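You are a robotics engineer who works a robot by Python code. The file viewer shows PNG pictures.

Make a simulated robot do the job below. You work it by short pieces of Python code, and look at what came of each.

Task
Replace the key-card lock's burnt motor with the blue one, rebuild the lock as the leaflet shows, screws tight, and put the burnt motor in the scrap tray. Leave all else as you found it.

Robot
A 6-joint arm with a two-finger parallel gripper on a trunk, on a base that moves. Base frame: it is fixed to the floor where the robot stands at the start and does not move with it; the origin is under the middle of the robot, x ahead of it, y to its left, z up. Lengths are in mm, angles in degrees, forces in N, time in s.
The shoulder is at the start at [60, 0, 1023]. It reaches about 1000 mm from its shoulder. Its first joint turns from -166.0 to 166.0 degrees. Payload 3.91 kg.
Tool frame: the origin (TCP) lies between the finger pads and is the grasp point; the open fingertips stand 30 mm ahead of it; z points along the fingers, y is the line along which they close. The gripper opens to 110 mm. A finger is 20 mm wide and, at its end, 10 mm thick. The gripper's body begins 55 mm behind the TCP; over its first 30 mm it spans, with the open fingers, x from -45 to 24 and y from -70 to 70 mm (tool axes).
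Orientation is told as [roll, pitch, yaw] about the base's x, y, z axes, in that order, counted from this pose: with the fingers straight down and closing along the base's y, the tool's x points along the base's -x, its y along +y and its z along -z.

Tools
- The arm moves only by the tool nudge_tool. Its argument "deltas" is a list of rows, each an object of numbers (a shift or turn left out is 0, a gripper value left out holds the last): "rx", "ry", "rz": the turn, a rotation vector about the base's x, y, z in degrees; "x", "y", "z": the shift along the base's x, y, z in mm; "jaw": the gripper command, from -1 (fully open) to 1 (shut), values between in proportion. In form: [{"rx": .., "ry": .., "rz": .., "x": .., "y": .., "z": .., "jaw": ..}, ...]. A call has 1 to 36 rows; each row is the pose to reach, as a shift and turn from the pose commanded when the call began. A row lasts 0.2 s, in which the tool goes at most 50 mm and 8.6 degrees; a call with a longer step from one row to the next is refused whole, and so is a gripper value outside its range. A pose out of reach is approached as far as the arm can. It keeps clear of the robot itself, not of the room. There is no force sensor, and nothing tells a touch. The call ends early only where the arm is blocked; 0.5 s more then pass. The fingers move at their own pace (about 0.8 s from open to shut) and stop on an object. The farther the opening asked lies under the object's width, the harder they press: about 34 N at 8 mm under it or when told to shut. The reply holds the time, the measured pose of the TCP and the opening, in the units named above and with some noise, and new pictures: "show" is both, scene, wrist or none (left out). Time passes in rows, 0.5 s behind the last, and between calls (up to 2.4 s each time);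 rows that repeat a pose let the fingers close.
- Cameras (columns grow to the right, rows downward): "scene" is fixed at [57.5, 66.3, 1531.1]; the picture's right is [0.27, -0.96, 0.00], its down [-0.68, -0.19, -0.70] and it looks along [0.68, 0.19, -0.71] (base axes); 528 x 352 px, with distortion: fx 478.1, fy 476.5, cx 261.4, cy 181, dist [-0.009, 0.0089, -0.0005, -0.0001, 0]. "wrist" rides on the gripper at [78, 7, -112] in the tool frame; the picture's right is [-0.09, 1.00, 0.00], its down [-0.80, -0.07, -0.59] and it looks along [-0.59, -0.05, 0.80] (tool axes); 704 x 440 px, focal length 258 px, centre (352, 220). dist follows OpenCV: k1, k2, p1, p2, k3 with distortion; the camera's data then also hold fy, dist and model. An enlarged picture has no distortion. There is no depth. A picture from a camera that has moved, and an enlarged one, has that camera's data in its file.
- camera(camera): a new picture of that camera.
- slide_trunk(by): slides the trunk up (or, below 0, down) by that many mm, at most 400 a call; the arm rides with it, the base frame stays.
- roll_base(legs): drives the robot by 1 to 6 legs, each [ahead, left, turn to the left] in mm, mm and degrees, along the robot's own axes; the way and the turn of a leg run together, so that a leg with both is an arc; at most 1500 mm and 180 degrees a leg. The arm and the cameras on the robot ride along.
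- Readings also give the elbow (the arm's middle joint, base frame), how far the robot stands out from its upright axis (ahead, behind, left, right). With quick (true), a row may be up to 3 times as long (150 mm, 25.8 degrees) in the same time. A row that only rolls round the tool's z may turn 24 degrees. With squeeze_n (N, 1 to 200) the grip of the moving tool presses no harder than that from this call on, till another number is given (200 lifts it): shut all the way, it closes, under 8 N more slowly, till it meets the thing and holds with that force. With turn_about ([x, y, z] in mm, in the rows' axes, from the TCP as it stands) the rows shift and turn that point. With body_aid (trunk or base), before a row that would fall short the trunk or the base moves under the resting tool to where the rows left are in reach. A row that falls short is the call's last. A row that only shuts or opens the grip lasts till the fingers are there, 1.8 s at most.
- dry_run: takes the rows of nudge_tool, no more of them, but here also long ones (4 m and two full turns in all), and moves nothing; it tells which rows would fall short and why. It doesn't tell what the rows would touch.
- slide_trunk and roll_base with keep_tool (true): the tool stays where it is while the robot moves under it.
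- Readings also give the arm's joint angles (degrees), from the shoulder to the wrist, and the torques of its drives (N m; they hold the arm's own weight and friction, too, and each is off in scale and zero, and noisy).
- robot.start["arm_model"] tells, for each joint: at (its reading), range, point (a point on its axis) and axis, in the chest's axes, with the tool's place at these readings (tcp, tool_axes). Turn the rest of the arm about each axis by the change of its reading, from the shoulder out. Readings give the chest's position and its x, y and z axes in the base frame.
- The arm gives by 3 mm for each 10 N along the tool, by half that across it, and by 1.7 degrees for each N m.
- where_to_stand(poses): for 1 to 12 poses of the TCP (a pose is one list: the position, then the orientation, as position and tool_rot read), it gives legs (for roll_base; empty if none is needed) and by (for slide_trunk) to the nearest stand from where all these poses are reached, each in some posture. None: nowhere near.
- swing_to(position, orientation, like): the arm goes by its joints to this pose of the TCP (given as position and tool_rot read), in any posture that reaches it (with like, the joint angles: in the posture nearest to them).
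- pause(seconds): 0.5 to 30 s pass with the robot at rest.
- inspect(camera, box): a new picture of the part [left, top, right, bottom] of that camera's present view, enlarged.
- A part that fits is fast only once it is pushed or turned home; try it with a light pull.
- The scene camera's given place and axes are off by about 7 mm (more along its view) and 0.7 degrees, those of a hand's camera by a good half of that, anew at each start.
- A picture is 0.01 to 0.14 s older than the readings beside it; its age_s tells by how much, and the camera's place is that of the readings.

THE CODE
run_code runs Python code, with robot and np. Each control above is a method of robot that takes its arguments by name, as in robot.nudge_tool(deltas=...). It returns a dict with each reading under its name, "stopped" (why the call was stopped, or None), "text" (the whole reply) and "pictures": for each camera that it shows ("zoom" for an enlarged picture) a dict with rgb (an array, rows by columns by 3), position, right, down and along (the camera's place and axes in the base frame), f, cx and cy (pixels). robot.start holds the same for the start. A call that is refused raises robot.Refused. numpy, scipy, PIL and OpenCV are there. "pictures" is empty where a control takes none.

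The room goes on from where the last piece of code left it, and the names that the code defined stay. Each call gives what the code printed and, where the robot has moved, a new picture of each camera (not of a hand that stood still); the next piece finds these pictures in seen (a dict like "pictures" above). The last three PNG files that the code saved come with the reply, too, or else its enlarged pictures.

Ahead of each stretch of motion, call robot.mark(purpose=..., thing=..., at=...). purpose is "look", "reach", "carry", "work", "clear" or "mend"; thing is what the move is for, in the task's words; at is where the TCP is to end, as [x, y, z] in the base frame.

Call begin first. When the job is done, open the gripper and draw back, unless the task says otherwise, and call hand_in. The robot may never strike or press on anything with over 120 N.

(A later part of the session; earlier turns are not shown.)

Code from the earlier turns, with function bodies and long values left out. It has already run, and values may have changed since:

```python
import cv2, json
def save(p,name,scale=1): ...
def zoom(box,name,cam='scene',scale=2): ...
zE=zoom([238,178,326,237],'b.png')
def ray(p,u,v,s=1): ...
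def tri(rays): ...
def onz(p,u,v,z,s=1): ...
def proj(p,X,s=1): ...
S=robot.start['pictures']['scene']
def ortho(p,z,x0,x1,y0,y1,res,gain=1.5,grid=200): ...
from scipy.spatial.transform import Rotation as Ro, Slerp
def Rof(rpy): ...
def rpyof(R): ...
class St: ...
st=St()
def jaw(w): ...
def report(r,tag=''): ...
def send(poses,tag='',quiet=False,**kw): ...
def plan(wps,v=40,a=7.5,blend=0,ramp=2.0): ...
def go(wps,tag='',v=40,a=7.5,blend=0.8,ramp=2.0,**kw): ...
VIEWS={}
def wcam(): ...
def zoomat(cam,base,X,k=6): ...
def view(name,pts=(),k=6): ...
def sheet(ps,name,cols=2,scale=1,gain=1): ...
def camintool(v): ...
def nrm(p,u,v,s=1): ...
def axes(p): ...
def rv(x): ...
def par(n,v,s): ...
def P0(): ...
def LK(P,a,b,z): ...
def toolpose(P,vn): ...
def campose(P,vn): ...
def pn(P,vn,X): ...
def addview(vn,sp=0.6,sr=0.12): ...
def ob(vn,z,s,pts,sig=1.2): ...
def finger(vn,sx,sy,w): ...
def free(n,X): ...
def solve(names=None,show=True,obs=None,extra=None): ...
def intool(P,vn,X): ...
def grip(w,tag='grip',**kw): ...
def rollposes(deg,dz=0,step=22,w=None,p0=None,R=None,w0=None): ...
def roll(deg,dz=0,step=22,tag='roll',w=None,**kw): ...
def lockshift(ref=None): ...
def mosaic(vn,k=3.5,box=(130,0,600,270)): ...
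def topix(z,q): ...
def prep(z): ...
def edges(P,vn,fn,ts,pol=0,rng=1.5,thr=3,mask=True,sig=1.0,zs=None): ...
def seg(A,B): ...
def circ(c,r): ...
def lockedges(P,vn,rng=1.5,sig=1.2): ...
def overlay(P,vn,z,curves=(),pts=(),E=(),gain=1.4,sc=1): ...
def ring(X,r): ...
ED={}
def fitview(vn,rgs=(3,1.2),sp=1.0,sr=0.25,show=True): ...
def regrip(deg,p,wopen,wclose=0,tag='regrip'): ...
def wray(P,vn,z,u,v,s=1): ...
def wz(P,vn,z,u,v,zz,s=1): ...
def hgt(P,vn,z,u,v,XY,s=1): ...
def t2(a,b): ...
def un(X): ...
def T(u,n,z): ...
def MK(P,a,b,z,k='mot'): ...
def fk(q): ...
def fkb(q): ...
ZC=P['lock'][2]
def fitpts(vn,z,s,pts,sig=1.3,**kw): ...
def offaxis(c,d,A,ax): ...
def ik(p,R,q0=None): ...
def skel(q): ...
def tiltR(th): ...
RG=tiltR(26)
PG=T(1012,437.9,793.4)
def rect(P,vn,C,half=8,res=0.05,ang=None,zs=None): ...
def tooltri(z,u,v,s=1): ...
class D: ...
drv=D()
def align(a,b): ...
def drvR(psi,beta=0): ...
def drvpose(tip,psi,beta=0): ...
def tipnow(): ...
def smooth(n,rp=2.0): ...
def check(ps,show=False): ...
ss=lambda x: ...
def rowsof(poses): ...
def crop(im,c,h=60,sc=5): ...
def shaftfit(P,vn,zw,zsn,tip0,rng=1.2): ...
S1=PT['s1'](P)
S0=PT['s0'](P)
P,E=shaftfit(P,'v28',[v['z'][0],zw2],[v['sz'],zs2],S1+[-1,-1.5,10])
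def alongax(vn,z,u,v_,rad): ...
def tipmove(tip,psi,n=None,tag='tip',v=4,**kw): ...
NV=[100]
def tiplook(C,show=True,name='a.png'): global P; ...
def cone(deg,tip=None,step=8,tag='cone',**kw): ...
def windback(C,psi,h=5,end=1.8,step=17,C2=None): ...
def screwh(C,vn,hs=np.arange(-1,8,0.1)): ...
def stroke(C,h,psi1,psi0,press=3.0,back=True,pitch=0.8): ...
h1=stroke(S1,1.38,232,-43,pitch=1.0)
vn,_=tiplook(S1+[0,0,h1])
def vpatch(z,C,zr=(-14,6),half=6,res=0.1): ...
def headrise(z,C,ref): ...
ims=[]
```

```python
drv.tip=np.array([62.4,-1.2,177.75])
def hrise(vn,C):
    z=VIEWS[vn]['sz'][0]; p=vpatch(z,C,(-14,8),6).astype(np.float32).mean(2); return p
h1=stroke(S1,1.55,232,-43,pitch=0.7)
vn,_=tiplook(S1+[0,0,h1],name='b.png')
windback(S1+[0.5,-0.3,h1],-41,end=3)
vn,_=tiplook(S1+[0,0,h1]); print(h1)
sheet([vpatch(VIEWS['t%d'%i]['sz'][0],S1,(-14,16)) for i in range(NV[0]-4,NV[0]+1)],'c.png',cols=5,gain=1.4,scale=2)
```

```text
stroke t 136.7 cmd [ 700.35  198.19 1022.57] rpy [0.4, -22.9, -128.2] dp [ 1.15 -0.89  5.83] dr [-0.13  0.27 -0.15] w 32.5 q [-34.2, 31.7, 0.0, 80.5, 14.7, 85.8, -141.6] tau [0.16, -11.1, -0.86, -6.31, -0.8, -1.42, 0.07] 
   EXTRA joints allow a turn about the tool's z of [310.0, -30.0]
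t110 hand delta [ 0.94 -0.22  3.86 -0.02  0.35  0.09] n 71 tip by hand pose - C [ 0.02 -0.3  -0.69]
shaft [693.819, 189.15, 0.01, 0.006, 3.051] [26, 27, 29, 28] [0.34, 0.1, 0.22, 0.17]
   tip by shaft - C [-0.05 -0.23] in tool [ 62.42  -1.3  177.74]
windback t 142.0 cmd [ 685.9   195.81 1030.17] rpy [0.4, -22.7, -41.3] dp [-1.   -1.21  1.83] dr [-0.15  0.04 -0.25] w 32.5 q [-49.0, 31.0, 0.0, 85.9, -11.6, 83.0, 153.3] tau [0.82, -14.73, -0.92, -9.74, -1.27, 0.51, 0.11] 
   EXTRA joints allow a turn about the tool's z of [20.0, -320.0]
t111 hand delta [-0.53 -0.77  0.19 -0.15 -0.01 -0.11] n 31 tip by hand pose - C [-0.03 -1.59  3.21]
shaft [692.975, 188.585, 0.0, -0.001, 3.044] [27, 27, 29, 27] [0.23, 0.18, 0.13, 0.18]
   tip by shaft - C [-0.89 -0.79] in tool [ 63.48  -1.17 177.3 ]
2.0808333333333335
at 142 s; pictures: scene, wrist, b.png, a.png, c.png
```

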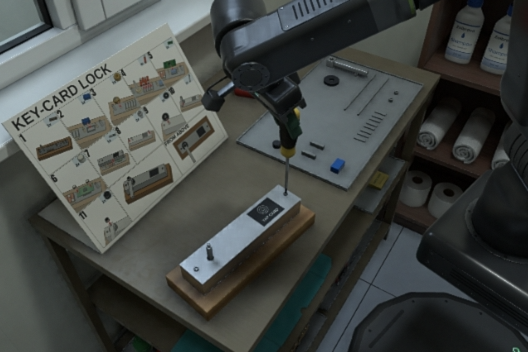

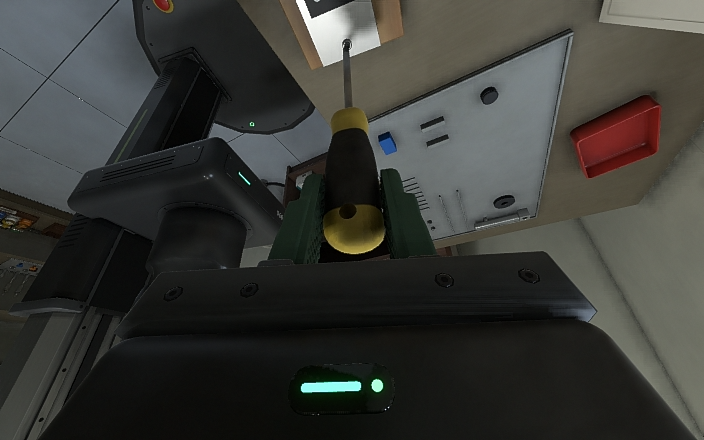

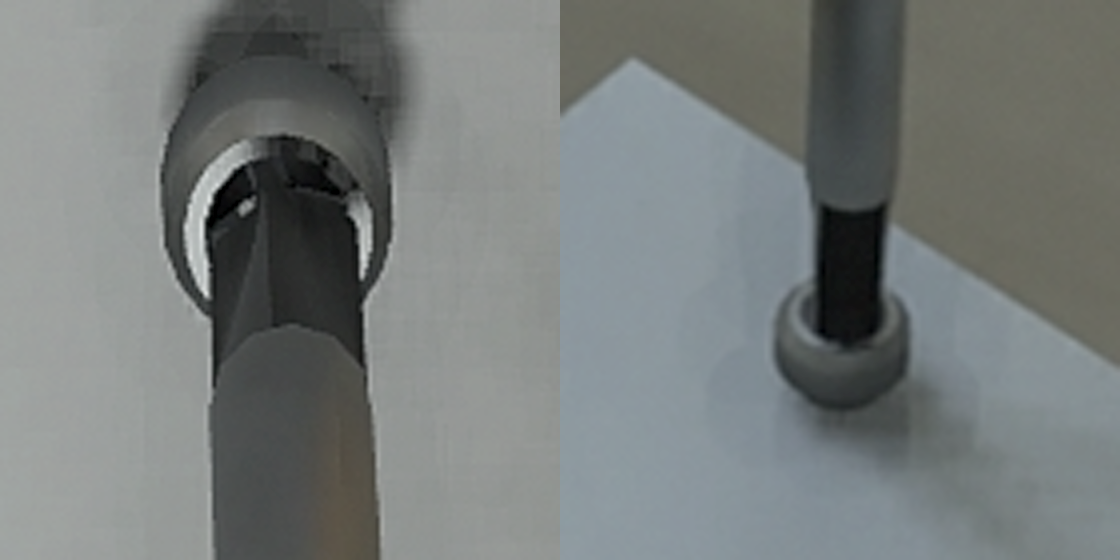

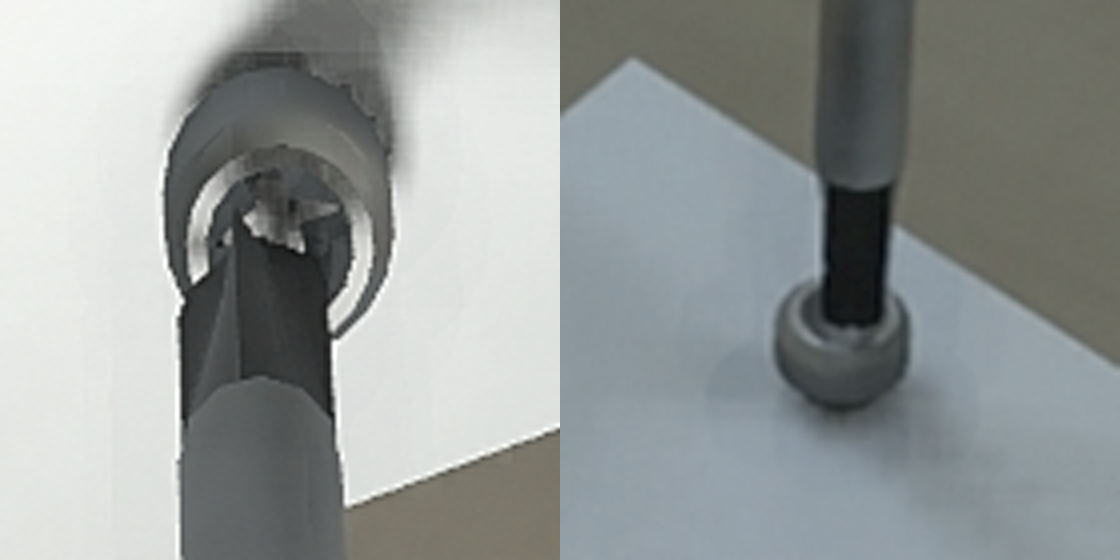

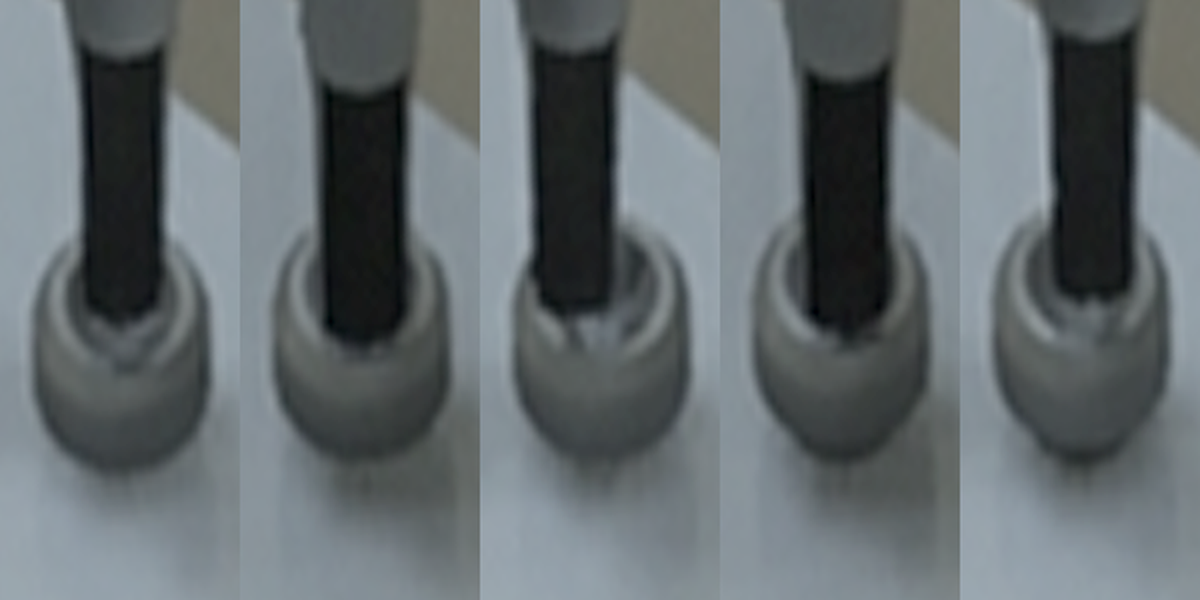

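```python
def updrv(vn,k=1.0):
    """take the shaft's place in the hand from the last look, keeping the commanded pose"""
    p_,R_=toolpose(P,vn); tp=p_+R_@drv.tip; x,y,sx,sy,_=P['shaft']; new=R_.T@(np.array([x,y,tp[2]])-p_)
    drv.tip=drv.tip+k*(new-drv.tip); piv=np.array([-4.5,0,17.]); a=drv.tip-piv; print('   tip',drv.tip)
drv.tip=np.array([63.1,-1.2,177.45])
h1=stroke(S1,2.08,232,-43,pitch=0.7,press=2.5)
vn,_=tiplook(S1+[0,0,h1],name='b.png')
tipmove(tipnow()+[0,0,9],232,v=3)
vn,_=tiplook(S1+[0,0,h1]); print(h1)
sheet([vpatch(VIEWS['t%d'%i]['sz'][0],S1,(-14,16)) for i in range(NV[0]-4,NV[0]+1)],'c.png',cols=5,gain=1.4,scale=2)
```

```text
stroke t 150.5 cmd [ 699.88  197.59 1023.59] rpy [0.5, -22.9, -128.3] dp [ 0.52 -1.49  6.21] dr [-0.18  0.2  -0.21] w 32.5 q [-34.2, 31.6, 0.0, 80.5, 14.7, 85.9, -141.5] tau [1.28, -11.41, -0.61, -7.74, -1.14, -0.95, 0.06] 
   EXTRA joints allow a turn about the tool's z of [310.0, -30.0]
t112 hand delta [ 0.57  0.57  4.38 -0.23  0.18  0.  ] n 96 tip by hand pose - C [ 0.2  -0.17  0.33]
shaft [694.024, 189.364, 0.001, 0.003, 3.067] [24, 27, 28, 26] [0.22, 0.18, 0.26, 0.19]
   tip by shaft - C [ 0.16 -0.01] in tool [ 63.19  -1.33 177.41]
tip t 151.6 cmd [ 699.88  197.59 1032.59] rpy [0.8, -22.5, -128.4] dp [ 0.82 -1.09  2.31] dr [-0.04 -0.27 -0.19] w 32.4 q [-34.5, 30.9, 0.0, 80.4, 14.4, 86.3, -141.0] tau [0.56, -15.48, -1.03, -9.87, -0.79, 0.39, 0.07] 
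   EXTRA joints allow a turn about the tool's z of [310.0, -30.0]
t113 hand delta [ 0.71  0.43  0.8  -0.11 -0.15 -0.03] n 97 tip by hand pose - C [1.39 0.08 5.7 ]
shaft [695.414, 189.839, -0.004, 0.001, 3.063] [26, 27, 27, 28] [0.17, 0.16, 0.13, 0.19]
   tip by shaft - C [1.55 0.46] in tool [ 63.46  -1.31 177.3 ]
2.6108333333333333
at 152 s; pictures: scene, wrist, b.png, a.png, c.png
```

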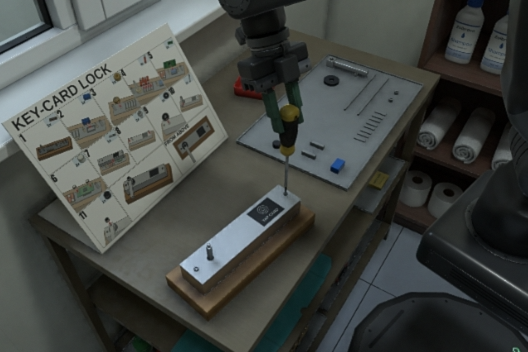

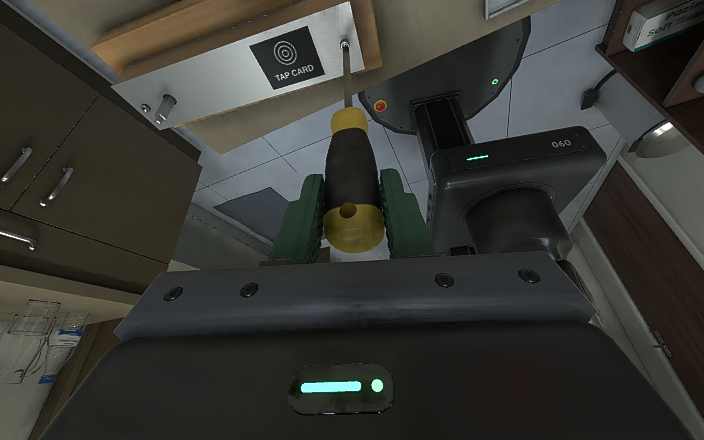

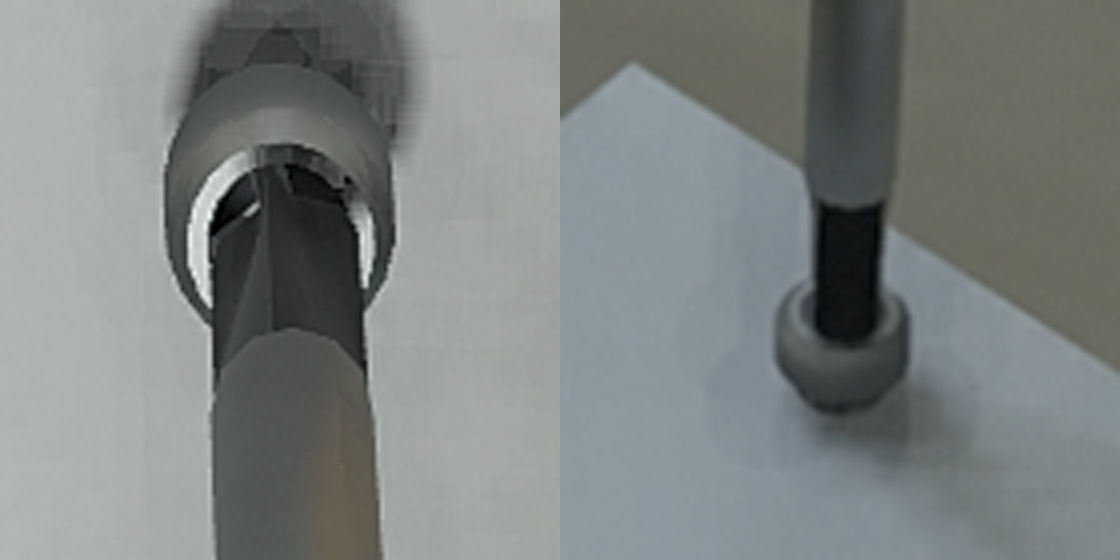

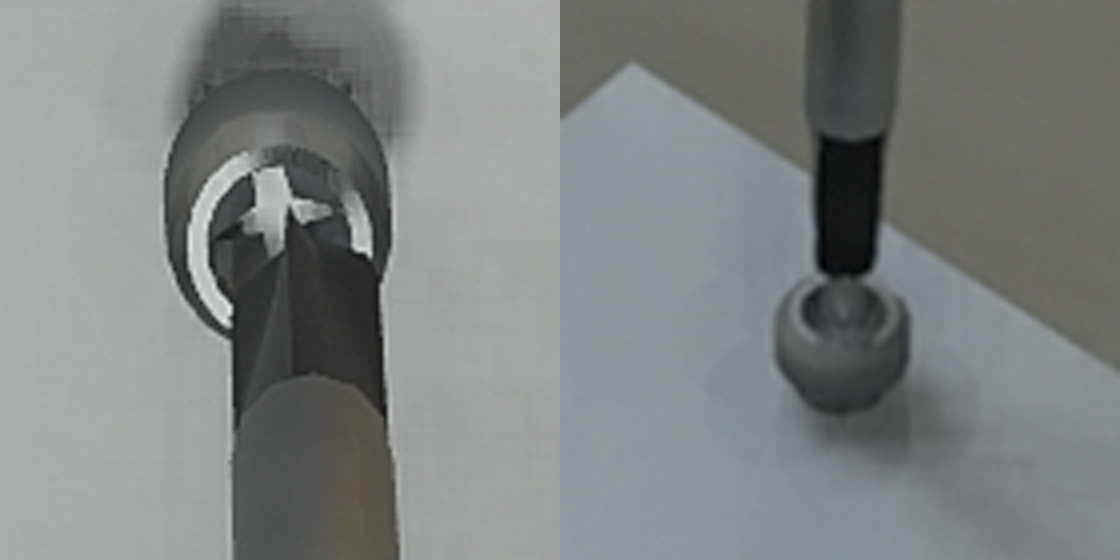

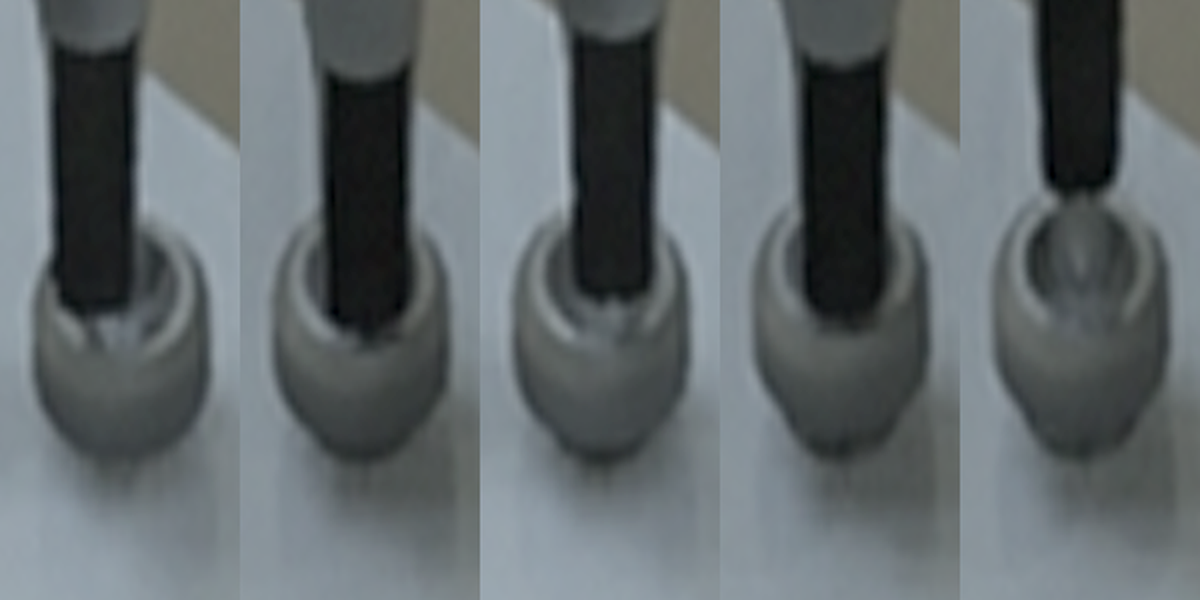

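```python
t0_=tipnow(); drv.tip=np.array([64.2,-1.3,179.15]); t0_=tipnow(); t1_=S0+[0.3,-0.2,3.5]; ps=[]
robot.mark(purpose='reach',thing="the near cover screw",at=drvpose(S0,50)[0].round().tolist())
for s in smooth(27):
    tip=t0_+(t1_-t0_)*ss((s-0.03)/0.70); tip[2]=t0_[2]+(892-t0_[2])*ss(s/0.3)+(t1_[2]-892)*ss((s-0.7)/0.3)
    ps.append(drvpose(tip,232+(50-232)*s))
check(ps); send(ps,'near'); drv.psi=50
vn,_=tiplook(S0)
```

```text
rows 27 max step [20.   7.3] qmin [ -68.71   22.99    0.     77.37  -25.11   49.43 -140.02] qmax [-32.61  37.64   0.    82.24  23.55  85.82  89.67] max dq [ 2.89  1.62  0.    1.32  4.72  3.86 11.83]
near t 157.3 cmd [ 478.14  288.93 1030.58] rpy [0.4, -22.7, 49.8] dp [ 0.26 -1.43  1.02] dr [-0.04 -0.15 -0.15] w 32.4 q [-68.9, 37.6, 0.0, 77.5, -25.2, 62.2, 90.0] tau [0.32, -18.13, -0.88, -10.66, -1.6, -0.22, 0.1] 
   EXTRA joints allow a turn about the tool's z of [80.0, -260.0]
t114 hand delta [ 0.3  -0.01 -0.43 -0.   -0.07  0.02] n 77 tip by hand pose - C [ 0.83 -0.21  3.08]
shaft [484.338, 296.432, 0.009, 0.009, 3.053] [27, 27, 27, 28] [0.2, 0.15, 0.35, 0.39]
   tip by shaft - C [ 0.57 -0.37] in tool [ 64.47  -1.2  179.04]
at 157 s; pictures: scene, wrist, a.png
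```

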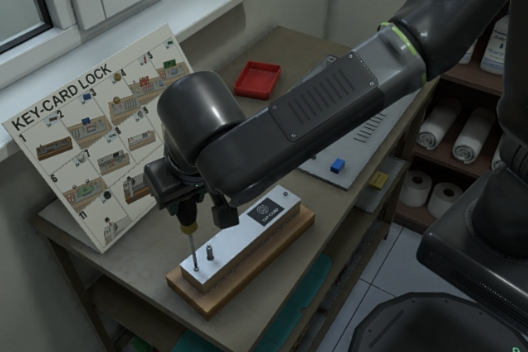

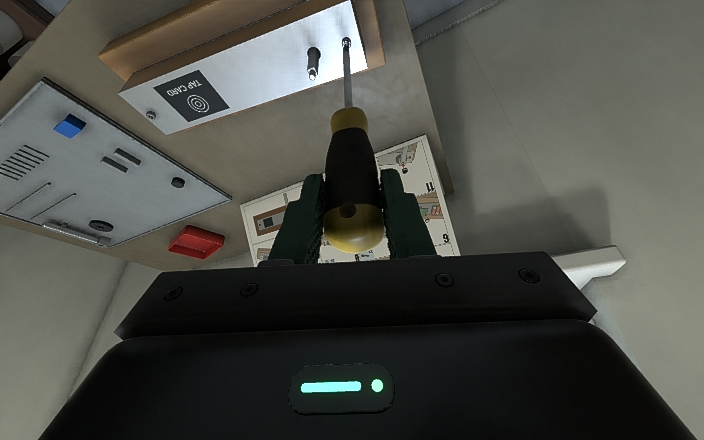

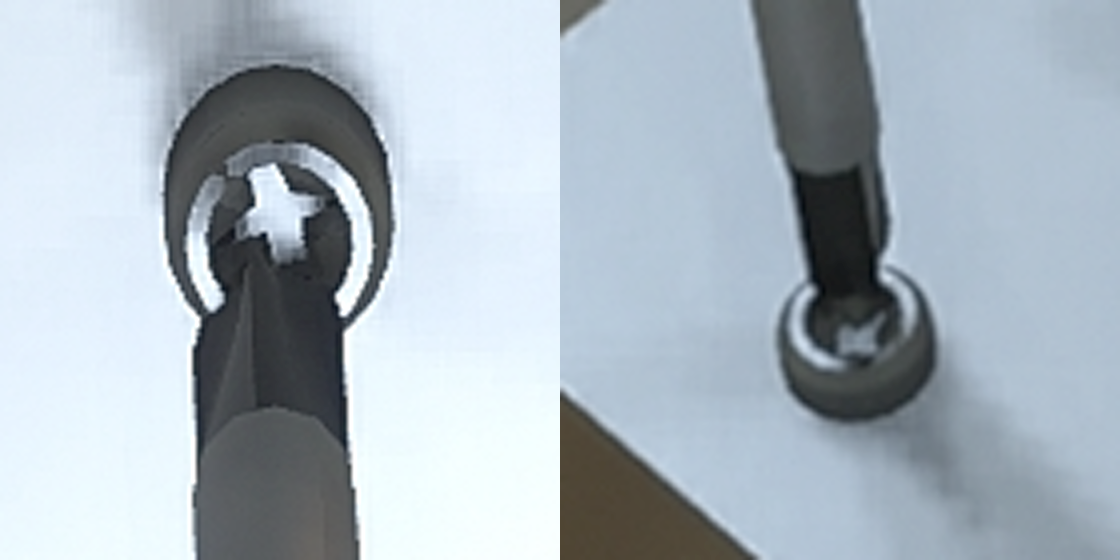

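```python
robot.mark(purpose='work',thing="the near cover screw",at=drvpose(S0-[0,0,4],250)[0].round().tolist())
h0=stroke(S0,0,250,50,press=3.3,pitch=0.7)
vn,_=tiplook(S0+[0,0,h0]); lockshift()
sheet([vpatch(VIEWS['t%d'%i]['sz'][0],S0,(-14,16)) for i in range(NV[0]-1,NV[0]+1)],'c.png',cols=5,gain=1.4,scale=2)
```

```text
stroke t 163.8 cmd [ 486.91  306.04 1022.57] rpy [0.6, -23.0, -110.3] dp [1.59 0.86 3.93] dr [-0.36  0.08 -0.17] w 32.4 q [-54.4, 50.2, 0.0, 48.2, 15.6, 98.5, -135.9] tau [0.67, -17.69, -1.02, -8.47, -1.18, -1.14, 0.1] 
   EXTRA joints allow a turn about the tool's z of [300.0, -30.0]
t115 hand delta [ 0.01  1.04  2.94 -0.41  0.1  -0.29] n 79 tip by hand pose - C [-0.16 -0.3  -1.88]
shaft [483.756, 296.649, -0.002, 0.004, 3.07] [26, 27, 27, 28] [0.21, 0.07, 0.08, 0.18]
   tip by shaft - C [-0.01 -0.16] in tool [ 64.38  -1.2  179.08]
lock shift px(0.3mm): [(0, 0, 1.0), (1, 1, 0.99)]
at 164 s; pictures: scene, wrist, a.png, c.png
```

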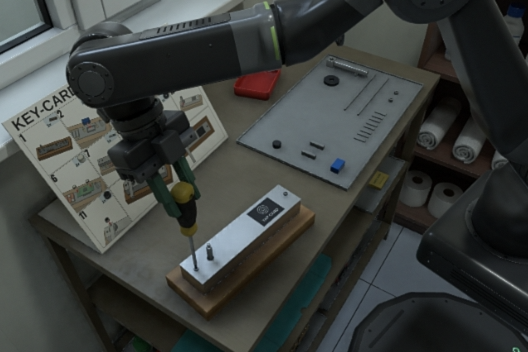

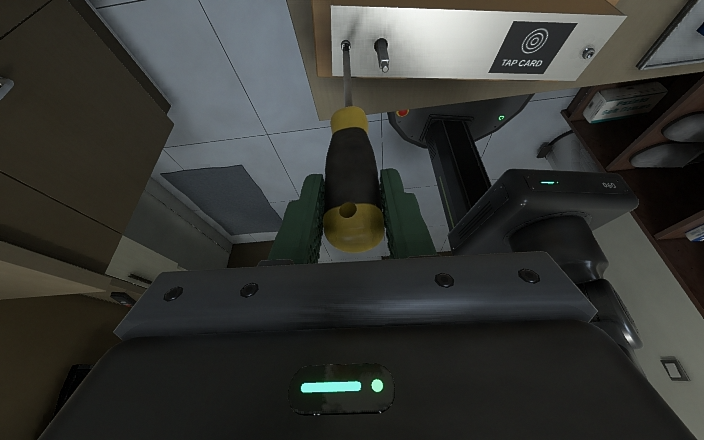

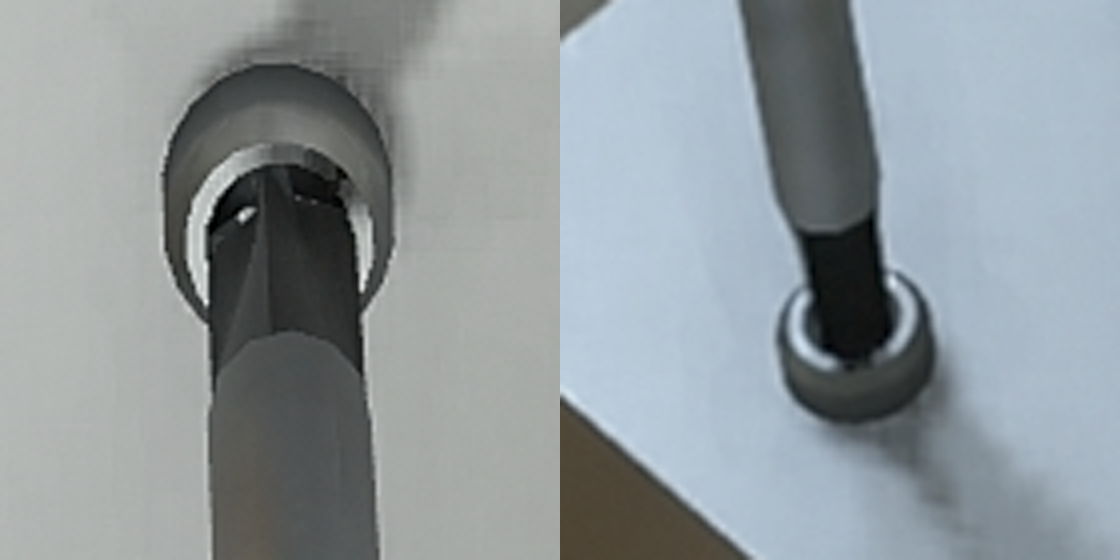

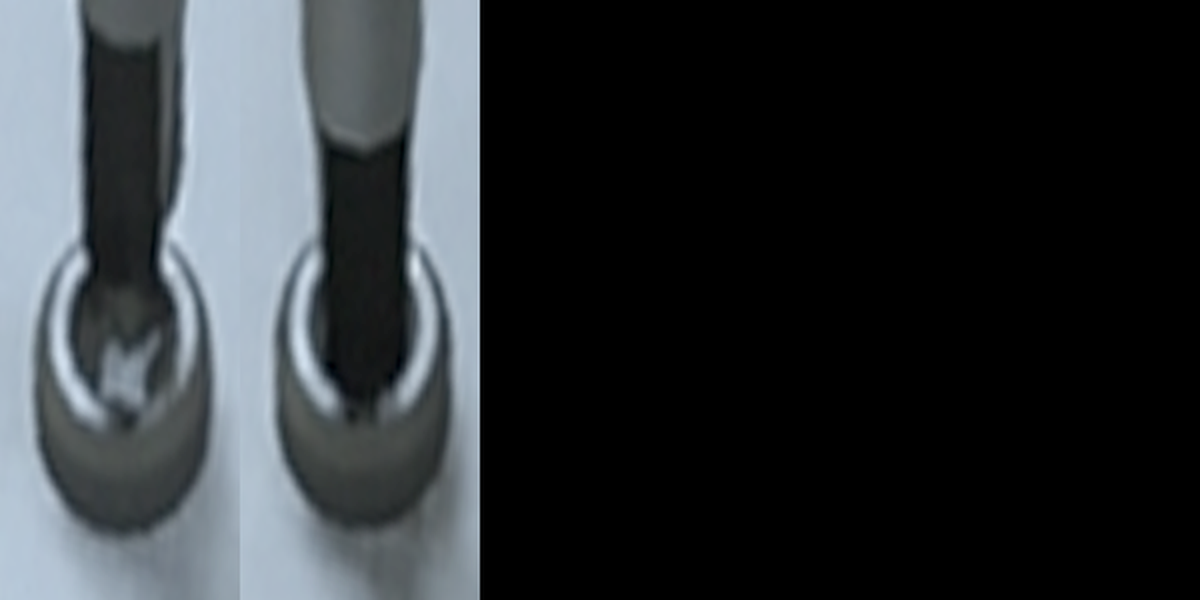

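```python
robot.mark(purpose='carry',thing="the screwdriver",at=PG.round().tolist())
def putback_path(n=33):
    t0=tipnow(); psi0=drv.psi; pend=PG+[0,0,22]; t1=pend+RG@drv.tip; Rerr=Ro.from_matrix(drvR(161.8,87).T@RG).as_rotvec()
    ps=[drvpose(t0+[0,0,h],psi0) for h in (4,10,20)]; t0=t0+[0,0,20]
    for s in smooth(n):
        tip=t0+(t1-t0)*ss((s-0.04)/0.9); tip[2]=t0[2]+(905-t0[2])*ss(s/0.2)+(t1[2]-905)*ss((s-0.62)/0.38)
        R=drvR(psi0+(161.8-psi0)*ss(s/0.85),87*ss((s-0.15)/0.85))@Ro.from_rotvec(Rerr*s).as_matrix()
        ps.append((tip-R@drv.tip,R,st.w))
    return ps
PG=T(1010,438.2,793.2)
ps=putback_path(); check(ps); print(robot.dry_run(deltas=rowsof(ps))['text'])
print(np.array([un(p) for p,_,_ in ps[::3]]))
```

```text
rows 36 max step [35.4  6.8] qmin [ -54.45   13.37    0.     46.53  -94.96   52.07 -136.03] qmax [ -2.02  63.79   0.   111.16  16.9  102.07 -11.2 ] max dq [3.05 5.36 0.   5.52 8.   3.97 8.15]
every row is in reach
[[ 366.96  442.81 1026.57]
 [ 366.98  442.82 1042.81]
 [ 377.19  442.98 1067.54]
 [ 433.18  441.14 1094.99]
 [ 519.7   424.39 1094.99]
 [ 614.58  401.11 1090.07]
 [ 704.98  386.98 1075.12]
 [ 790.18  391.84 1048.11]
 [ 872.94  411.67 1005.28]
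 [ 947.74  431.89  934.45]
 [ 998.84  438.31  862.38]
 [1010.13  438.25  818.63]]
at 164 s; pictures: scene, wrist
```

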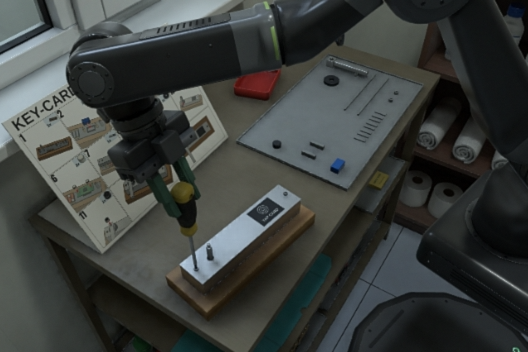

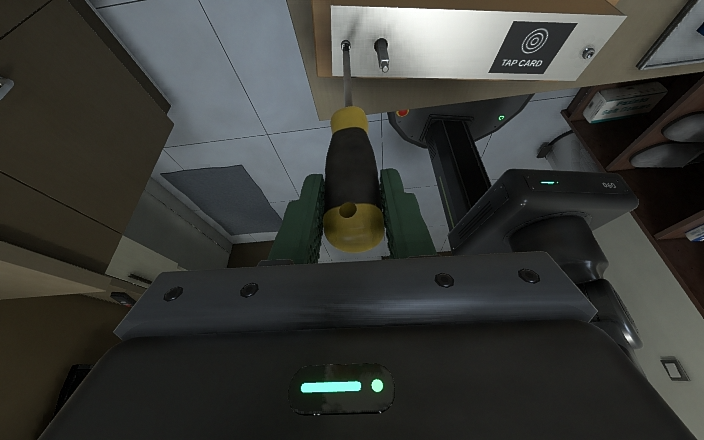

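```python
send(ps,'putback')
v=view('v30',[T(1030,438,800),T(1150,438,790)],3)
sheet(v['z'],'a.png',gain=1.3)
```

```text
putback t 172.0 cmd [1096.34  100.82  815.2 ] rpy [0.0, 63.9, 161.7] dp [-0.64 -0.72  1.7 ] dr [ 0.03  0.09 -0.1 ] w 32.4 q [-2.3, 63.4, 0.0, 106.7, -95.1, 62.6, -10.8] tau [0.6, -19.53, -0.89, -2.19, -0.25, 1.5, 0.03] 
   EXTRA joints allow a turn about the tool's z of [180.0, -160.0]
at 172 s; pictures: scene, wrist, a.png
```

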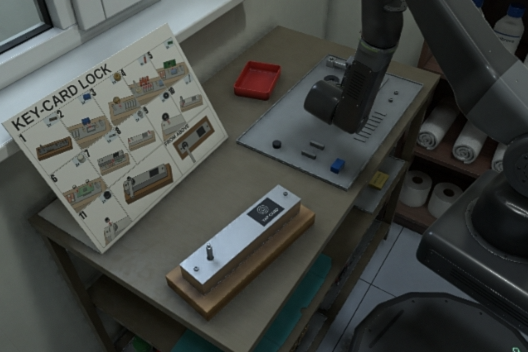

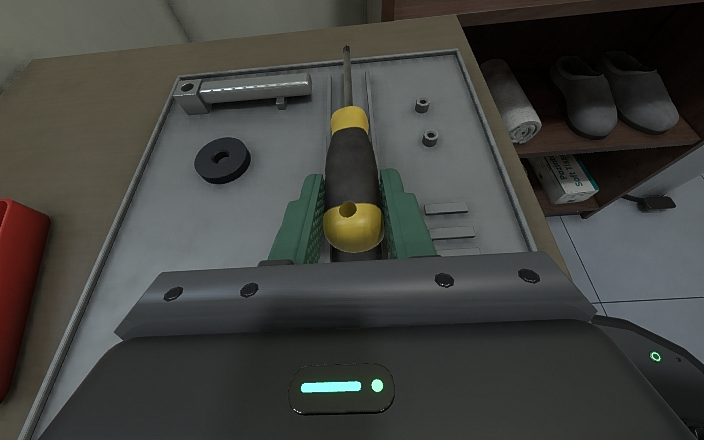

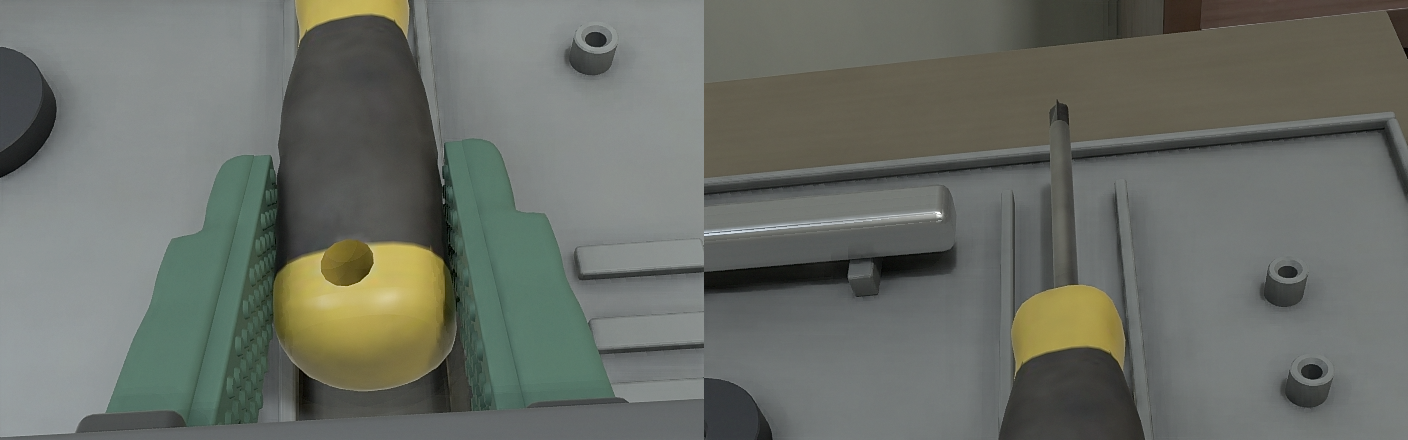

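```python
go([(PG+[0,0,-0.5],)],'down',v=7)
robot.mark(purpose='clear',thing="the screwdriver",at=T(985,438,830).round().tolist())
grip(48,'open')
v=view('v31',[T(1030,438,782),T(1150,438,775)],3)
robot.mark(purpose='reach',thing="the far cover screw",at=[S1[0],S1[1],ZC+32])
def handR(psi,th=90): return Rof([0,0,psi])@rv([0,90-th,0])
print(np.degrees(Ro.from_matrix(handR(161.8,26)@RG.T).magnitude()))
ZC=P['lock'][2]
def from_driver(pend,psi,w,n=33,zt=925):
    p0=st.p.copy(); w0=st.w; ps=[(p0+T(-4*k,0,5*k),RG,w0) for k in (1,3)]; p0=ps[-1][0]
    for s in smooth(n+1,3)[1:]:
        p=p0+(pend-p0)*ss((s-0.05)/0.8); p[2]=p0[2]+(zt-p0[2])*np.sin(np.clip(s/0.4,0,1)*np.pi/2)+(pend[2]-zt)*ss((s-0.68)/0.32)
        ps.append((p,handR(161.8+(psi-161.8)*(0.8*s+0.2*s*s),90-64*(1-s)**2),w0+(w-w0)*ss((s-0.25)/0.6)))
    return ps
ps=from_driver(np.array([S1[0],S1[1],ZC+42]),-72,22,n=34); check(ps); t=robot.dry_run(deltas=rowsof(ps))['text']; print(t)
sheet(v['z'],'a.png',gain=1.3)
```

```text
down t 173.4 cmd [1096.34  100.82  792.7 ] rpy [0.1, 64.0, 161.9] dp [ 0.06 -0.32  2.3 ] dr [-0.04  0.01  0.01] w 32.4 q [-2.1, 66.6, 0.0, 105.3, -96.2, 62.9, -8.8] tau [-0.28, -17.95, -0.92, -0.88, -0.35, 0.34, 0.11] 
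   EXTRA joints allow a turn about the tool's z of [180.0, -160.0]
open t 174.2 cmd [1096.34  100.82  792.7 ] rpy [0.2, 64.0, 162.0] dp [-0.24 -0.42 -0.1 ] dr [-0.08  0.03  0.02] w 48.0 q [-2.2, 66.7, 0.0, 105.3, -96.2, 62.9, -8.8] tau [0.27, -19.45, -0.75, -1.79, -0.22, 1.13, 0.05] 
   EXTRA joints allow a turn about the tool's z of [180.0, -160.0]
9.316918098146262e-15
rows 36 max step [23.4  8.6] qmin [-42.45  32.     0.    85.53 -95.35  39.41 -34.72] qmax [ -2.66  66.19   0.   106.07   9.97  75.9  173.93] max dq [ 2.88  2.35  0.    3.02 10.28  3.1  11.12]
every row is in reach
at 174 s; pictures: scene, wrist, a.png
```

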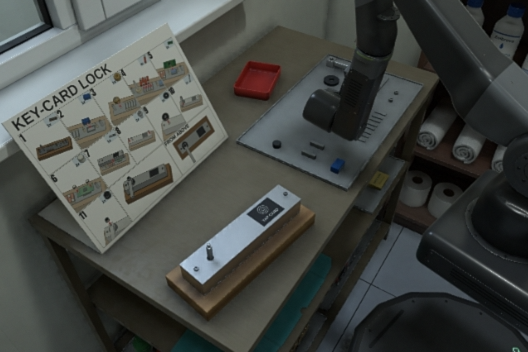

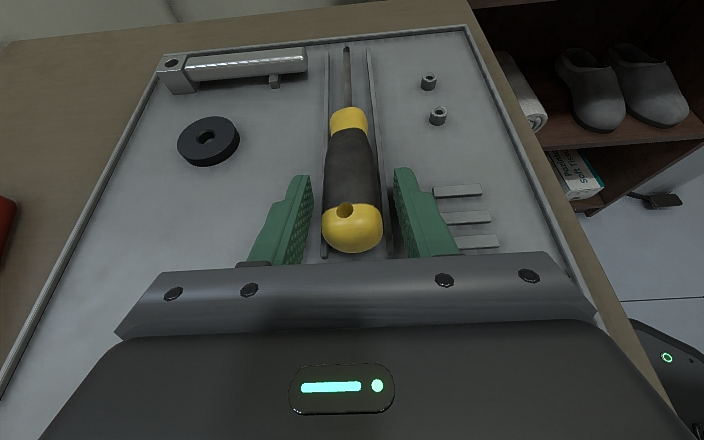

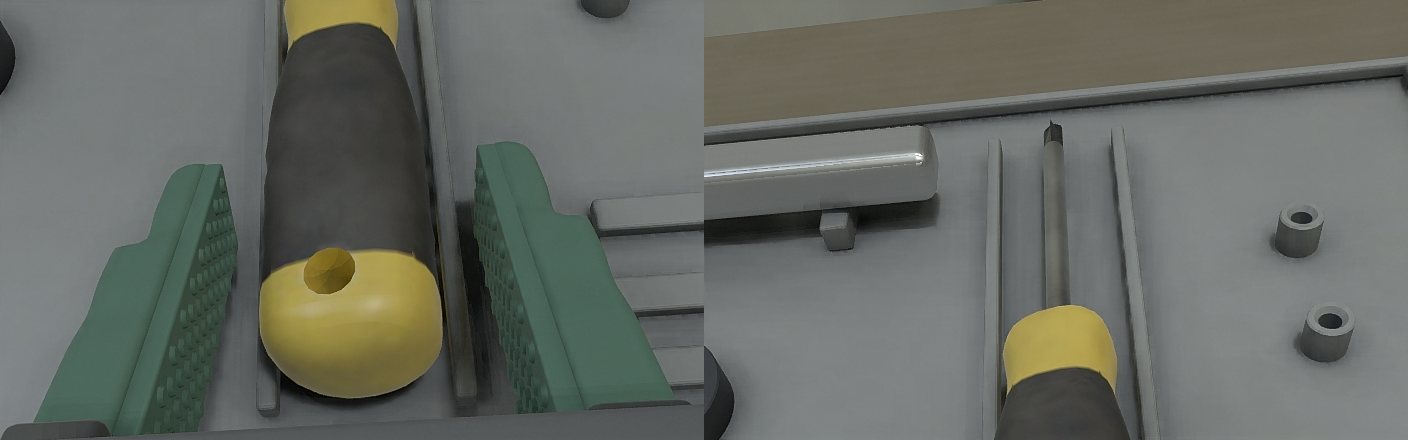

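```python
ps=from_driver(np.array([S1[0],S1[1],ZC+42]),-68,22,n=34); check(ps)
send(ps,'v32')
def look(C,k=5,rgs=(3,1.2),box=(130,0,600,270)):
    global P
    NV[0]+=1; vn='t%d'%NV[0]; v=view(vn,[C],k); mosaic(vn,box=box); addview(vn,1.2,.2); P=fitview(vn,rgs,show=False)
    d=intool(P,vn,C); print(vn,'hand delta',P['v_'+vn],'n',[e.n for e in ED[vn]],'target in tool',d); return vn,d
vn,d=look(S1+[0,0,2.65],6)
sheet([overlay(P,vn,VIEWS[vn]['z'][0],[ring(S1+[0,0,2.65],2.86)],[],ED[vn],sc=1.5)],'a.png',cols=1)
```

```text
rows 36 max step [23.4  8.4] qmin [-42.45  32.09   0.    85.82 -95.35  39.41 -34.83] qmax [ -2.66  66.19   0.   106.07   9.68  75.55 169.93] max dq [ 2.84  2.37  0.    2.96 10.18  3.03 10.91]
v32 t 182.4 cmd [693.87 189.38 875.06] rpy [-0.2, -0.2, -67.9] dp [1.93 0.42 2.14] dr [-0.26  0.11  0.1 ] w 23.2 q [-42.4, 38.1, 0.0, 102.1, 0.3, 39.8, 169.7] tau [0.9, -15.43, -0.92, -6.24, -0.77, -0.39, 0.08] 
   EXTRA joints allow a turn about the tool's z of [0.0, -340.0]
t116 hand delta [ 0.61  0.88  0.29 -0.25  0.37  0.11] n [18, 7, 16, 8, 8, 8, 8] target in tool [-0.53 -0.62 35.69]
at 182 s; pictures: scene, wrist, a.png
```

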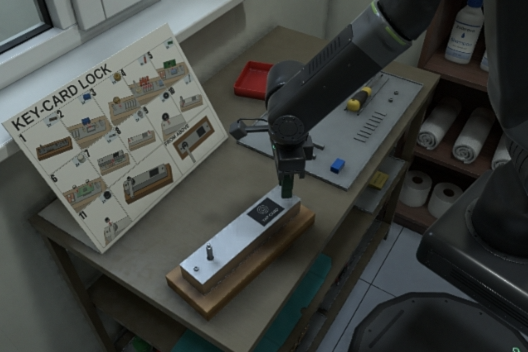

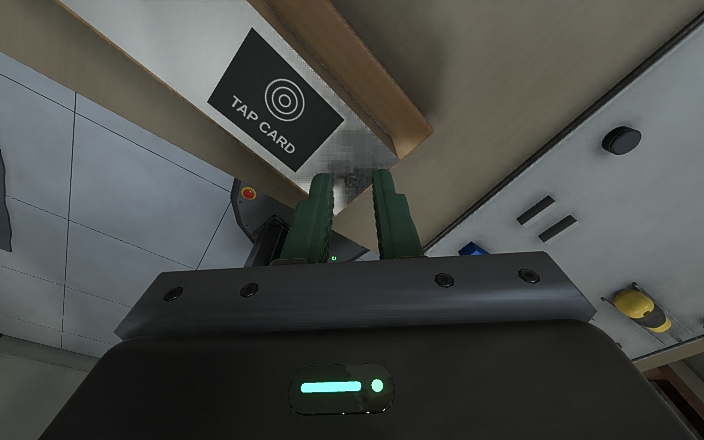

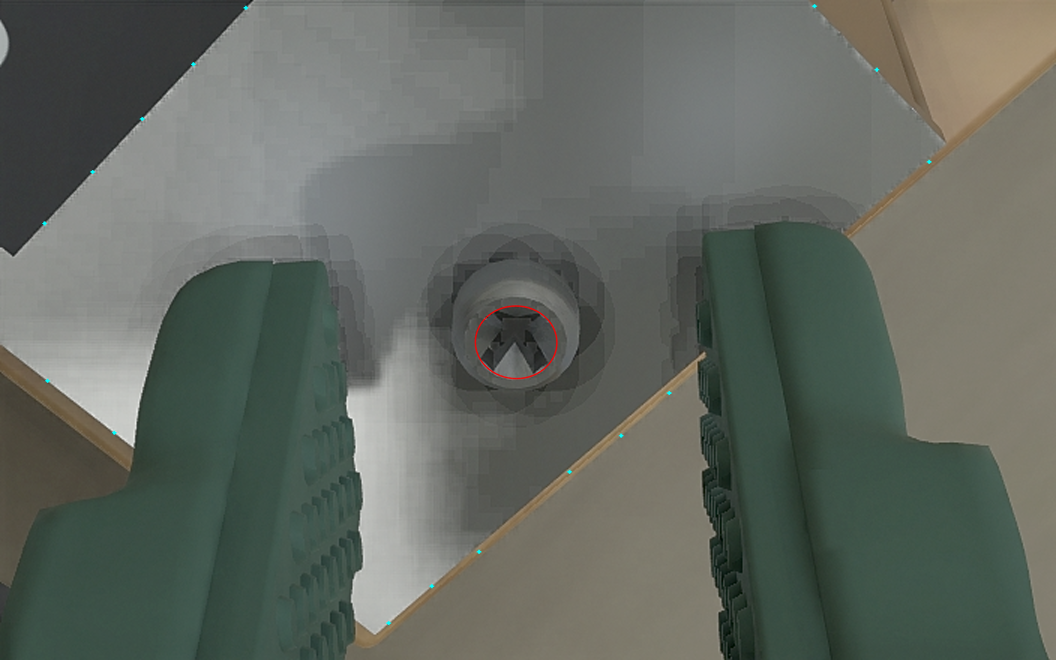

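```python
def corr(vn,d,zt):
    """commanded TCP that brings the target (now at d in the tool) to (0,0,zt)"""
    return st.p+st.R@(np.array(d)-[0,0,zt])
go([(corr(vn,d,25.0),None,18)],'down',v=5)
vn,d=look(S1+[0,0,2.65],6); a_=VIEWS[vn]['z'][0]
robot.mark(purpose='work',thing="the far cover screw",at=[S1[0],S1[1],ZC+34])
grip(0)
vn,d=look(S1+[0,0,2.65],6); b_=VIEWS[vn]['z'][0]
roll(334,2.2)
vn,d=look(S1+[0,0,3.3],6); c_=overlay(P,vn,VIEWS[vn]['z'][0],[ring(S1+[0,0,3.3],2.86)],gain=1)
sheet([a_,b_,c_],'a.png',gain=1.5)
```

```text
down t 183.7 cmd [693.49 188.66 864.37] rpy [-0.2, -0.3, -67.9] dp [ 0.21 -0.66  0.53] dr [-0.35  0.07  0.1 ] w 18.2 q [-42.6, 39.6, 0.0, 102.5, 0.2, 38.1, 169.9] tau [0.41, -15.29, -0.88, -5.59, -0.79, -0.38, 0.09] 
   EXTRA joints allow a turn about the tool's z of [0.0, -340.0]
t117 hand delta [ 0.06  0.34 -0.7  -0.32  0.11  0.16] n [16, 1, 16, 8, 8, 8, 8] target in tool [ 0.35  0.53 24.  ]
grip t 184.5 cmd [693.49 188.66 864.37] rpy [0.0, 0.2, -67.9] dp [ 0.31 -0.66  1.03] dr [0.19 0.08 0.1 ] w 7.7 q [-42.6, 39.4, 0.0, 102.8, 0.2, 37.5, 170.0] tau [0.26, -15.12, -1.03, -5.6, -0.62, -0.16, 0.07] 
   EXTRA joints allow a turn about the tool's z of [0.0, -340.0]
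t118 hand delta [ 0.4   0.7  -0.22 -0.03  0.15  0.27] n [17, 16, 8, 8, 8, 8] target in tool [ 0.01  0.05 24.48]
roll t 188.3 cmd [693.49 188.66 866.57] rpy [0.2, 0.0, -93.8] dp [-1.09 -0.16  2.73] dr [-0.01 -0.2   0.2 ] w 7.7 q [-42.9, 39.2, 0.0, 102.6, -0.3, 38.2, -163.5] tau [0.41, -15.53, -0.95, -6.29, -0.8, -0.19, 0.11] 
   EXTRA joints allow a turn about the tool's z of [330.0, -10.0]
t119 hand delta [-0.3   0.9  -0.18 -0.16 -0.02  0.26] n [17, 1, 20, 8, 8, 8, 8] target in tool [-0.06  0.67 26.08]
at 188 s; pictures: scene, wrist, a.png
```

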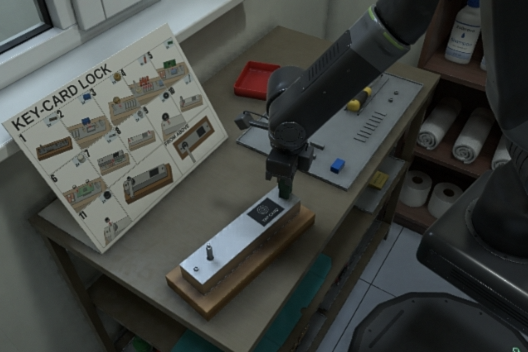

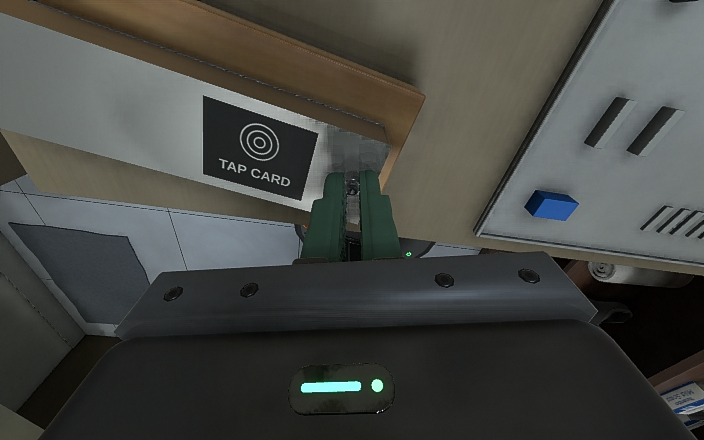

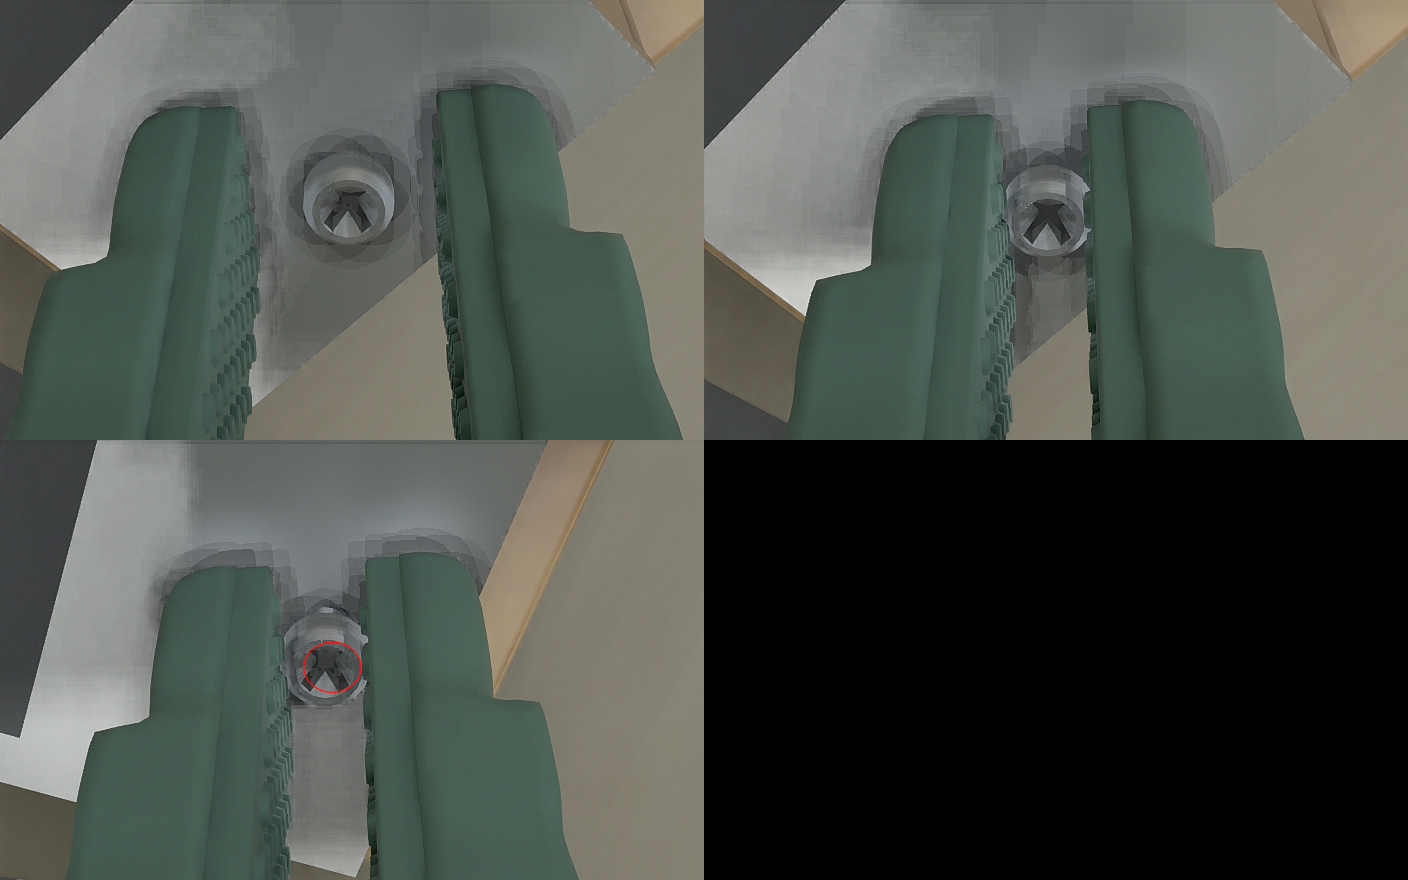

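```python
CUP1=P['p_cup1'].copy(); CUP2=P['p_cup2'].copy()
robot.mark(purpose='carry',thing="the far cover screw",at=(CUP2+[0,0,29]).round().tolist())
go([(st.p+[0,0,4],)],'lift',v=2.5,ramp=1)
vn,d=look(S1+[0,0,9],6); a_=VIEWS[vn]['z'][0]
if P['v_'+vn][2]>-1.5:
    go([(st.p+[0,0,14],)],'lift',v=6,ramp=1)
    vn,d=look(S1+[0,0,20],6); b_=VIEWS[vn]['z'][0]; zs=zoomat('scene',S,topix(S,pn(P,'S',S1+[0,0,10])),6); VIEWS[vn]['sz']=[zs]
    sheet([a_,b_,zs],'a.png',gain=1.5)
```

```text
lift t 189.2 cmd [693.49 188.66 870.57] rpy [0.1, 0.0, -94.0] dp [-0.59 -1.16  3.43] dr [-0.01 -0.1   0.  ] w 7.7 q [-42.8, 38.6, 0.0, 102.6, -0.3, 38.8, -163.4] tau [0.32, -15.09, -0.82, -6.72, -0.82, -0.23, 0.09] 
   EXTRA joints allow a turn about the tool's z of [330.0, -10.0]
t120 hand delta [ 0.28  0.52  0.45 -0.18 -0.03  0.11] n [18, 1, 20, 8, 8, 8, 8] target in tool [ 0.29  0.07 25.01]
lift t 190.3 cmd [693.49 188.66 884.57] rpy [0.1, 0.0, -94.0] dp [-0.29 -0.56  2.13] dr [-0.01 -0.1   0.  ] w 7.7 q [-42.7, 36.9, 0.0, 102.2, -0.2, 40.8, -163.5] tau [0.48, -14.33, -0.88, -6.79, -0.91, -0.19, 0.09] 
   EXTRA joints allow a turn about the tool's z of [330.0, -10.0]
t121 hand delta [ 0.86  0.31  0.17 -0.15 -0.03  0.11] n [19, 1, 22, 8, 8, 8, 8] target in tool [ 0.45 -0.53 27.72]
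at 190 s; pictures: scene, wrist, a.png
```

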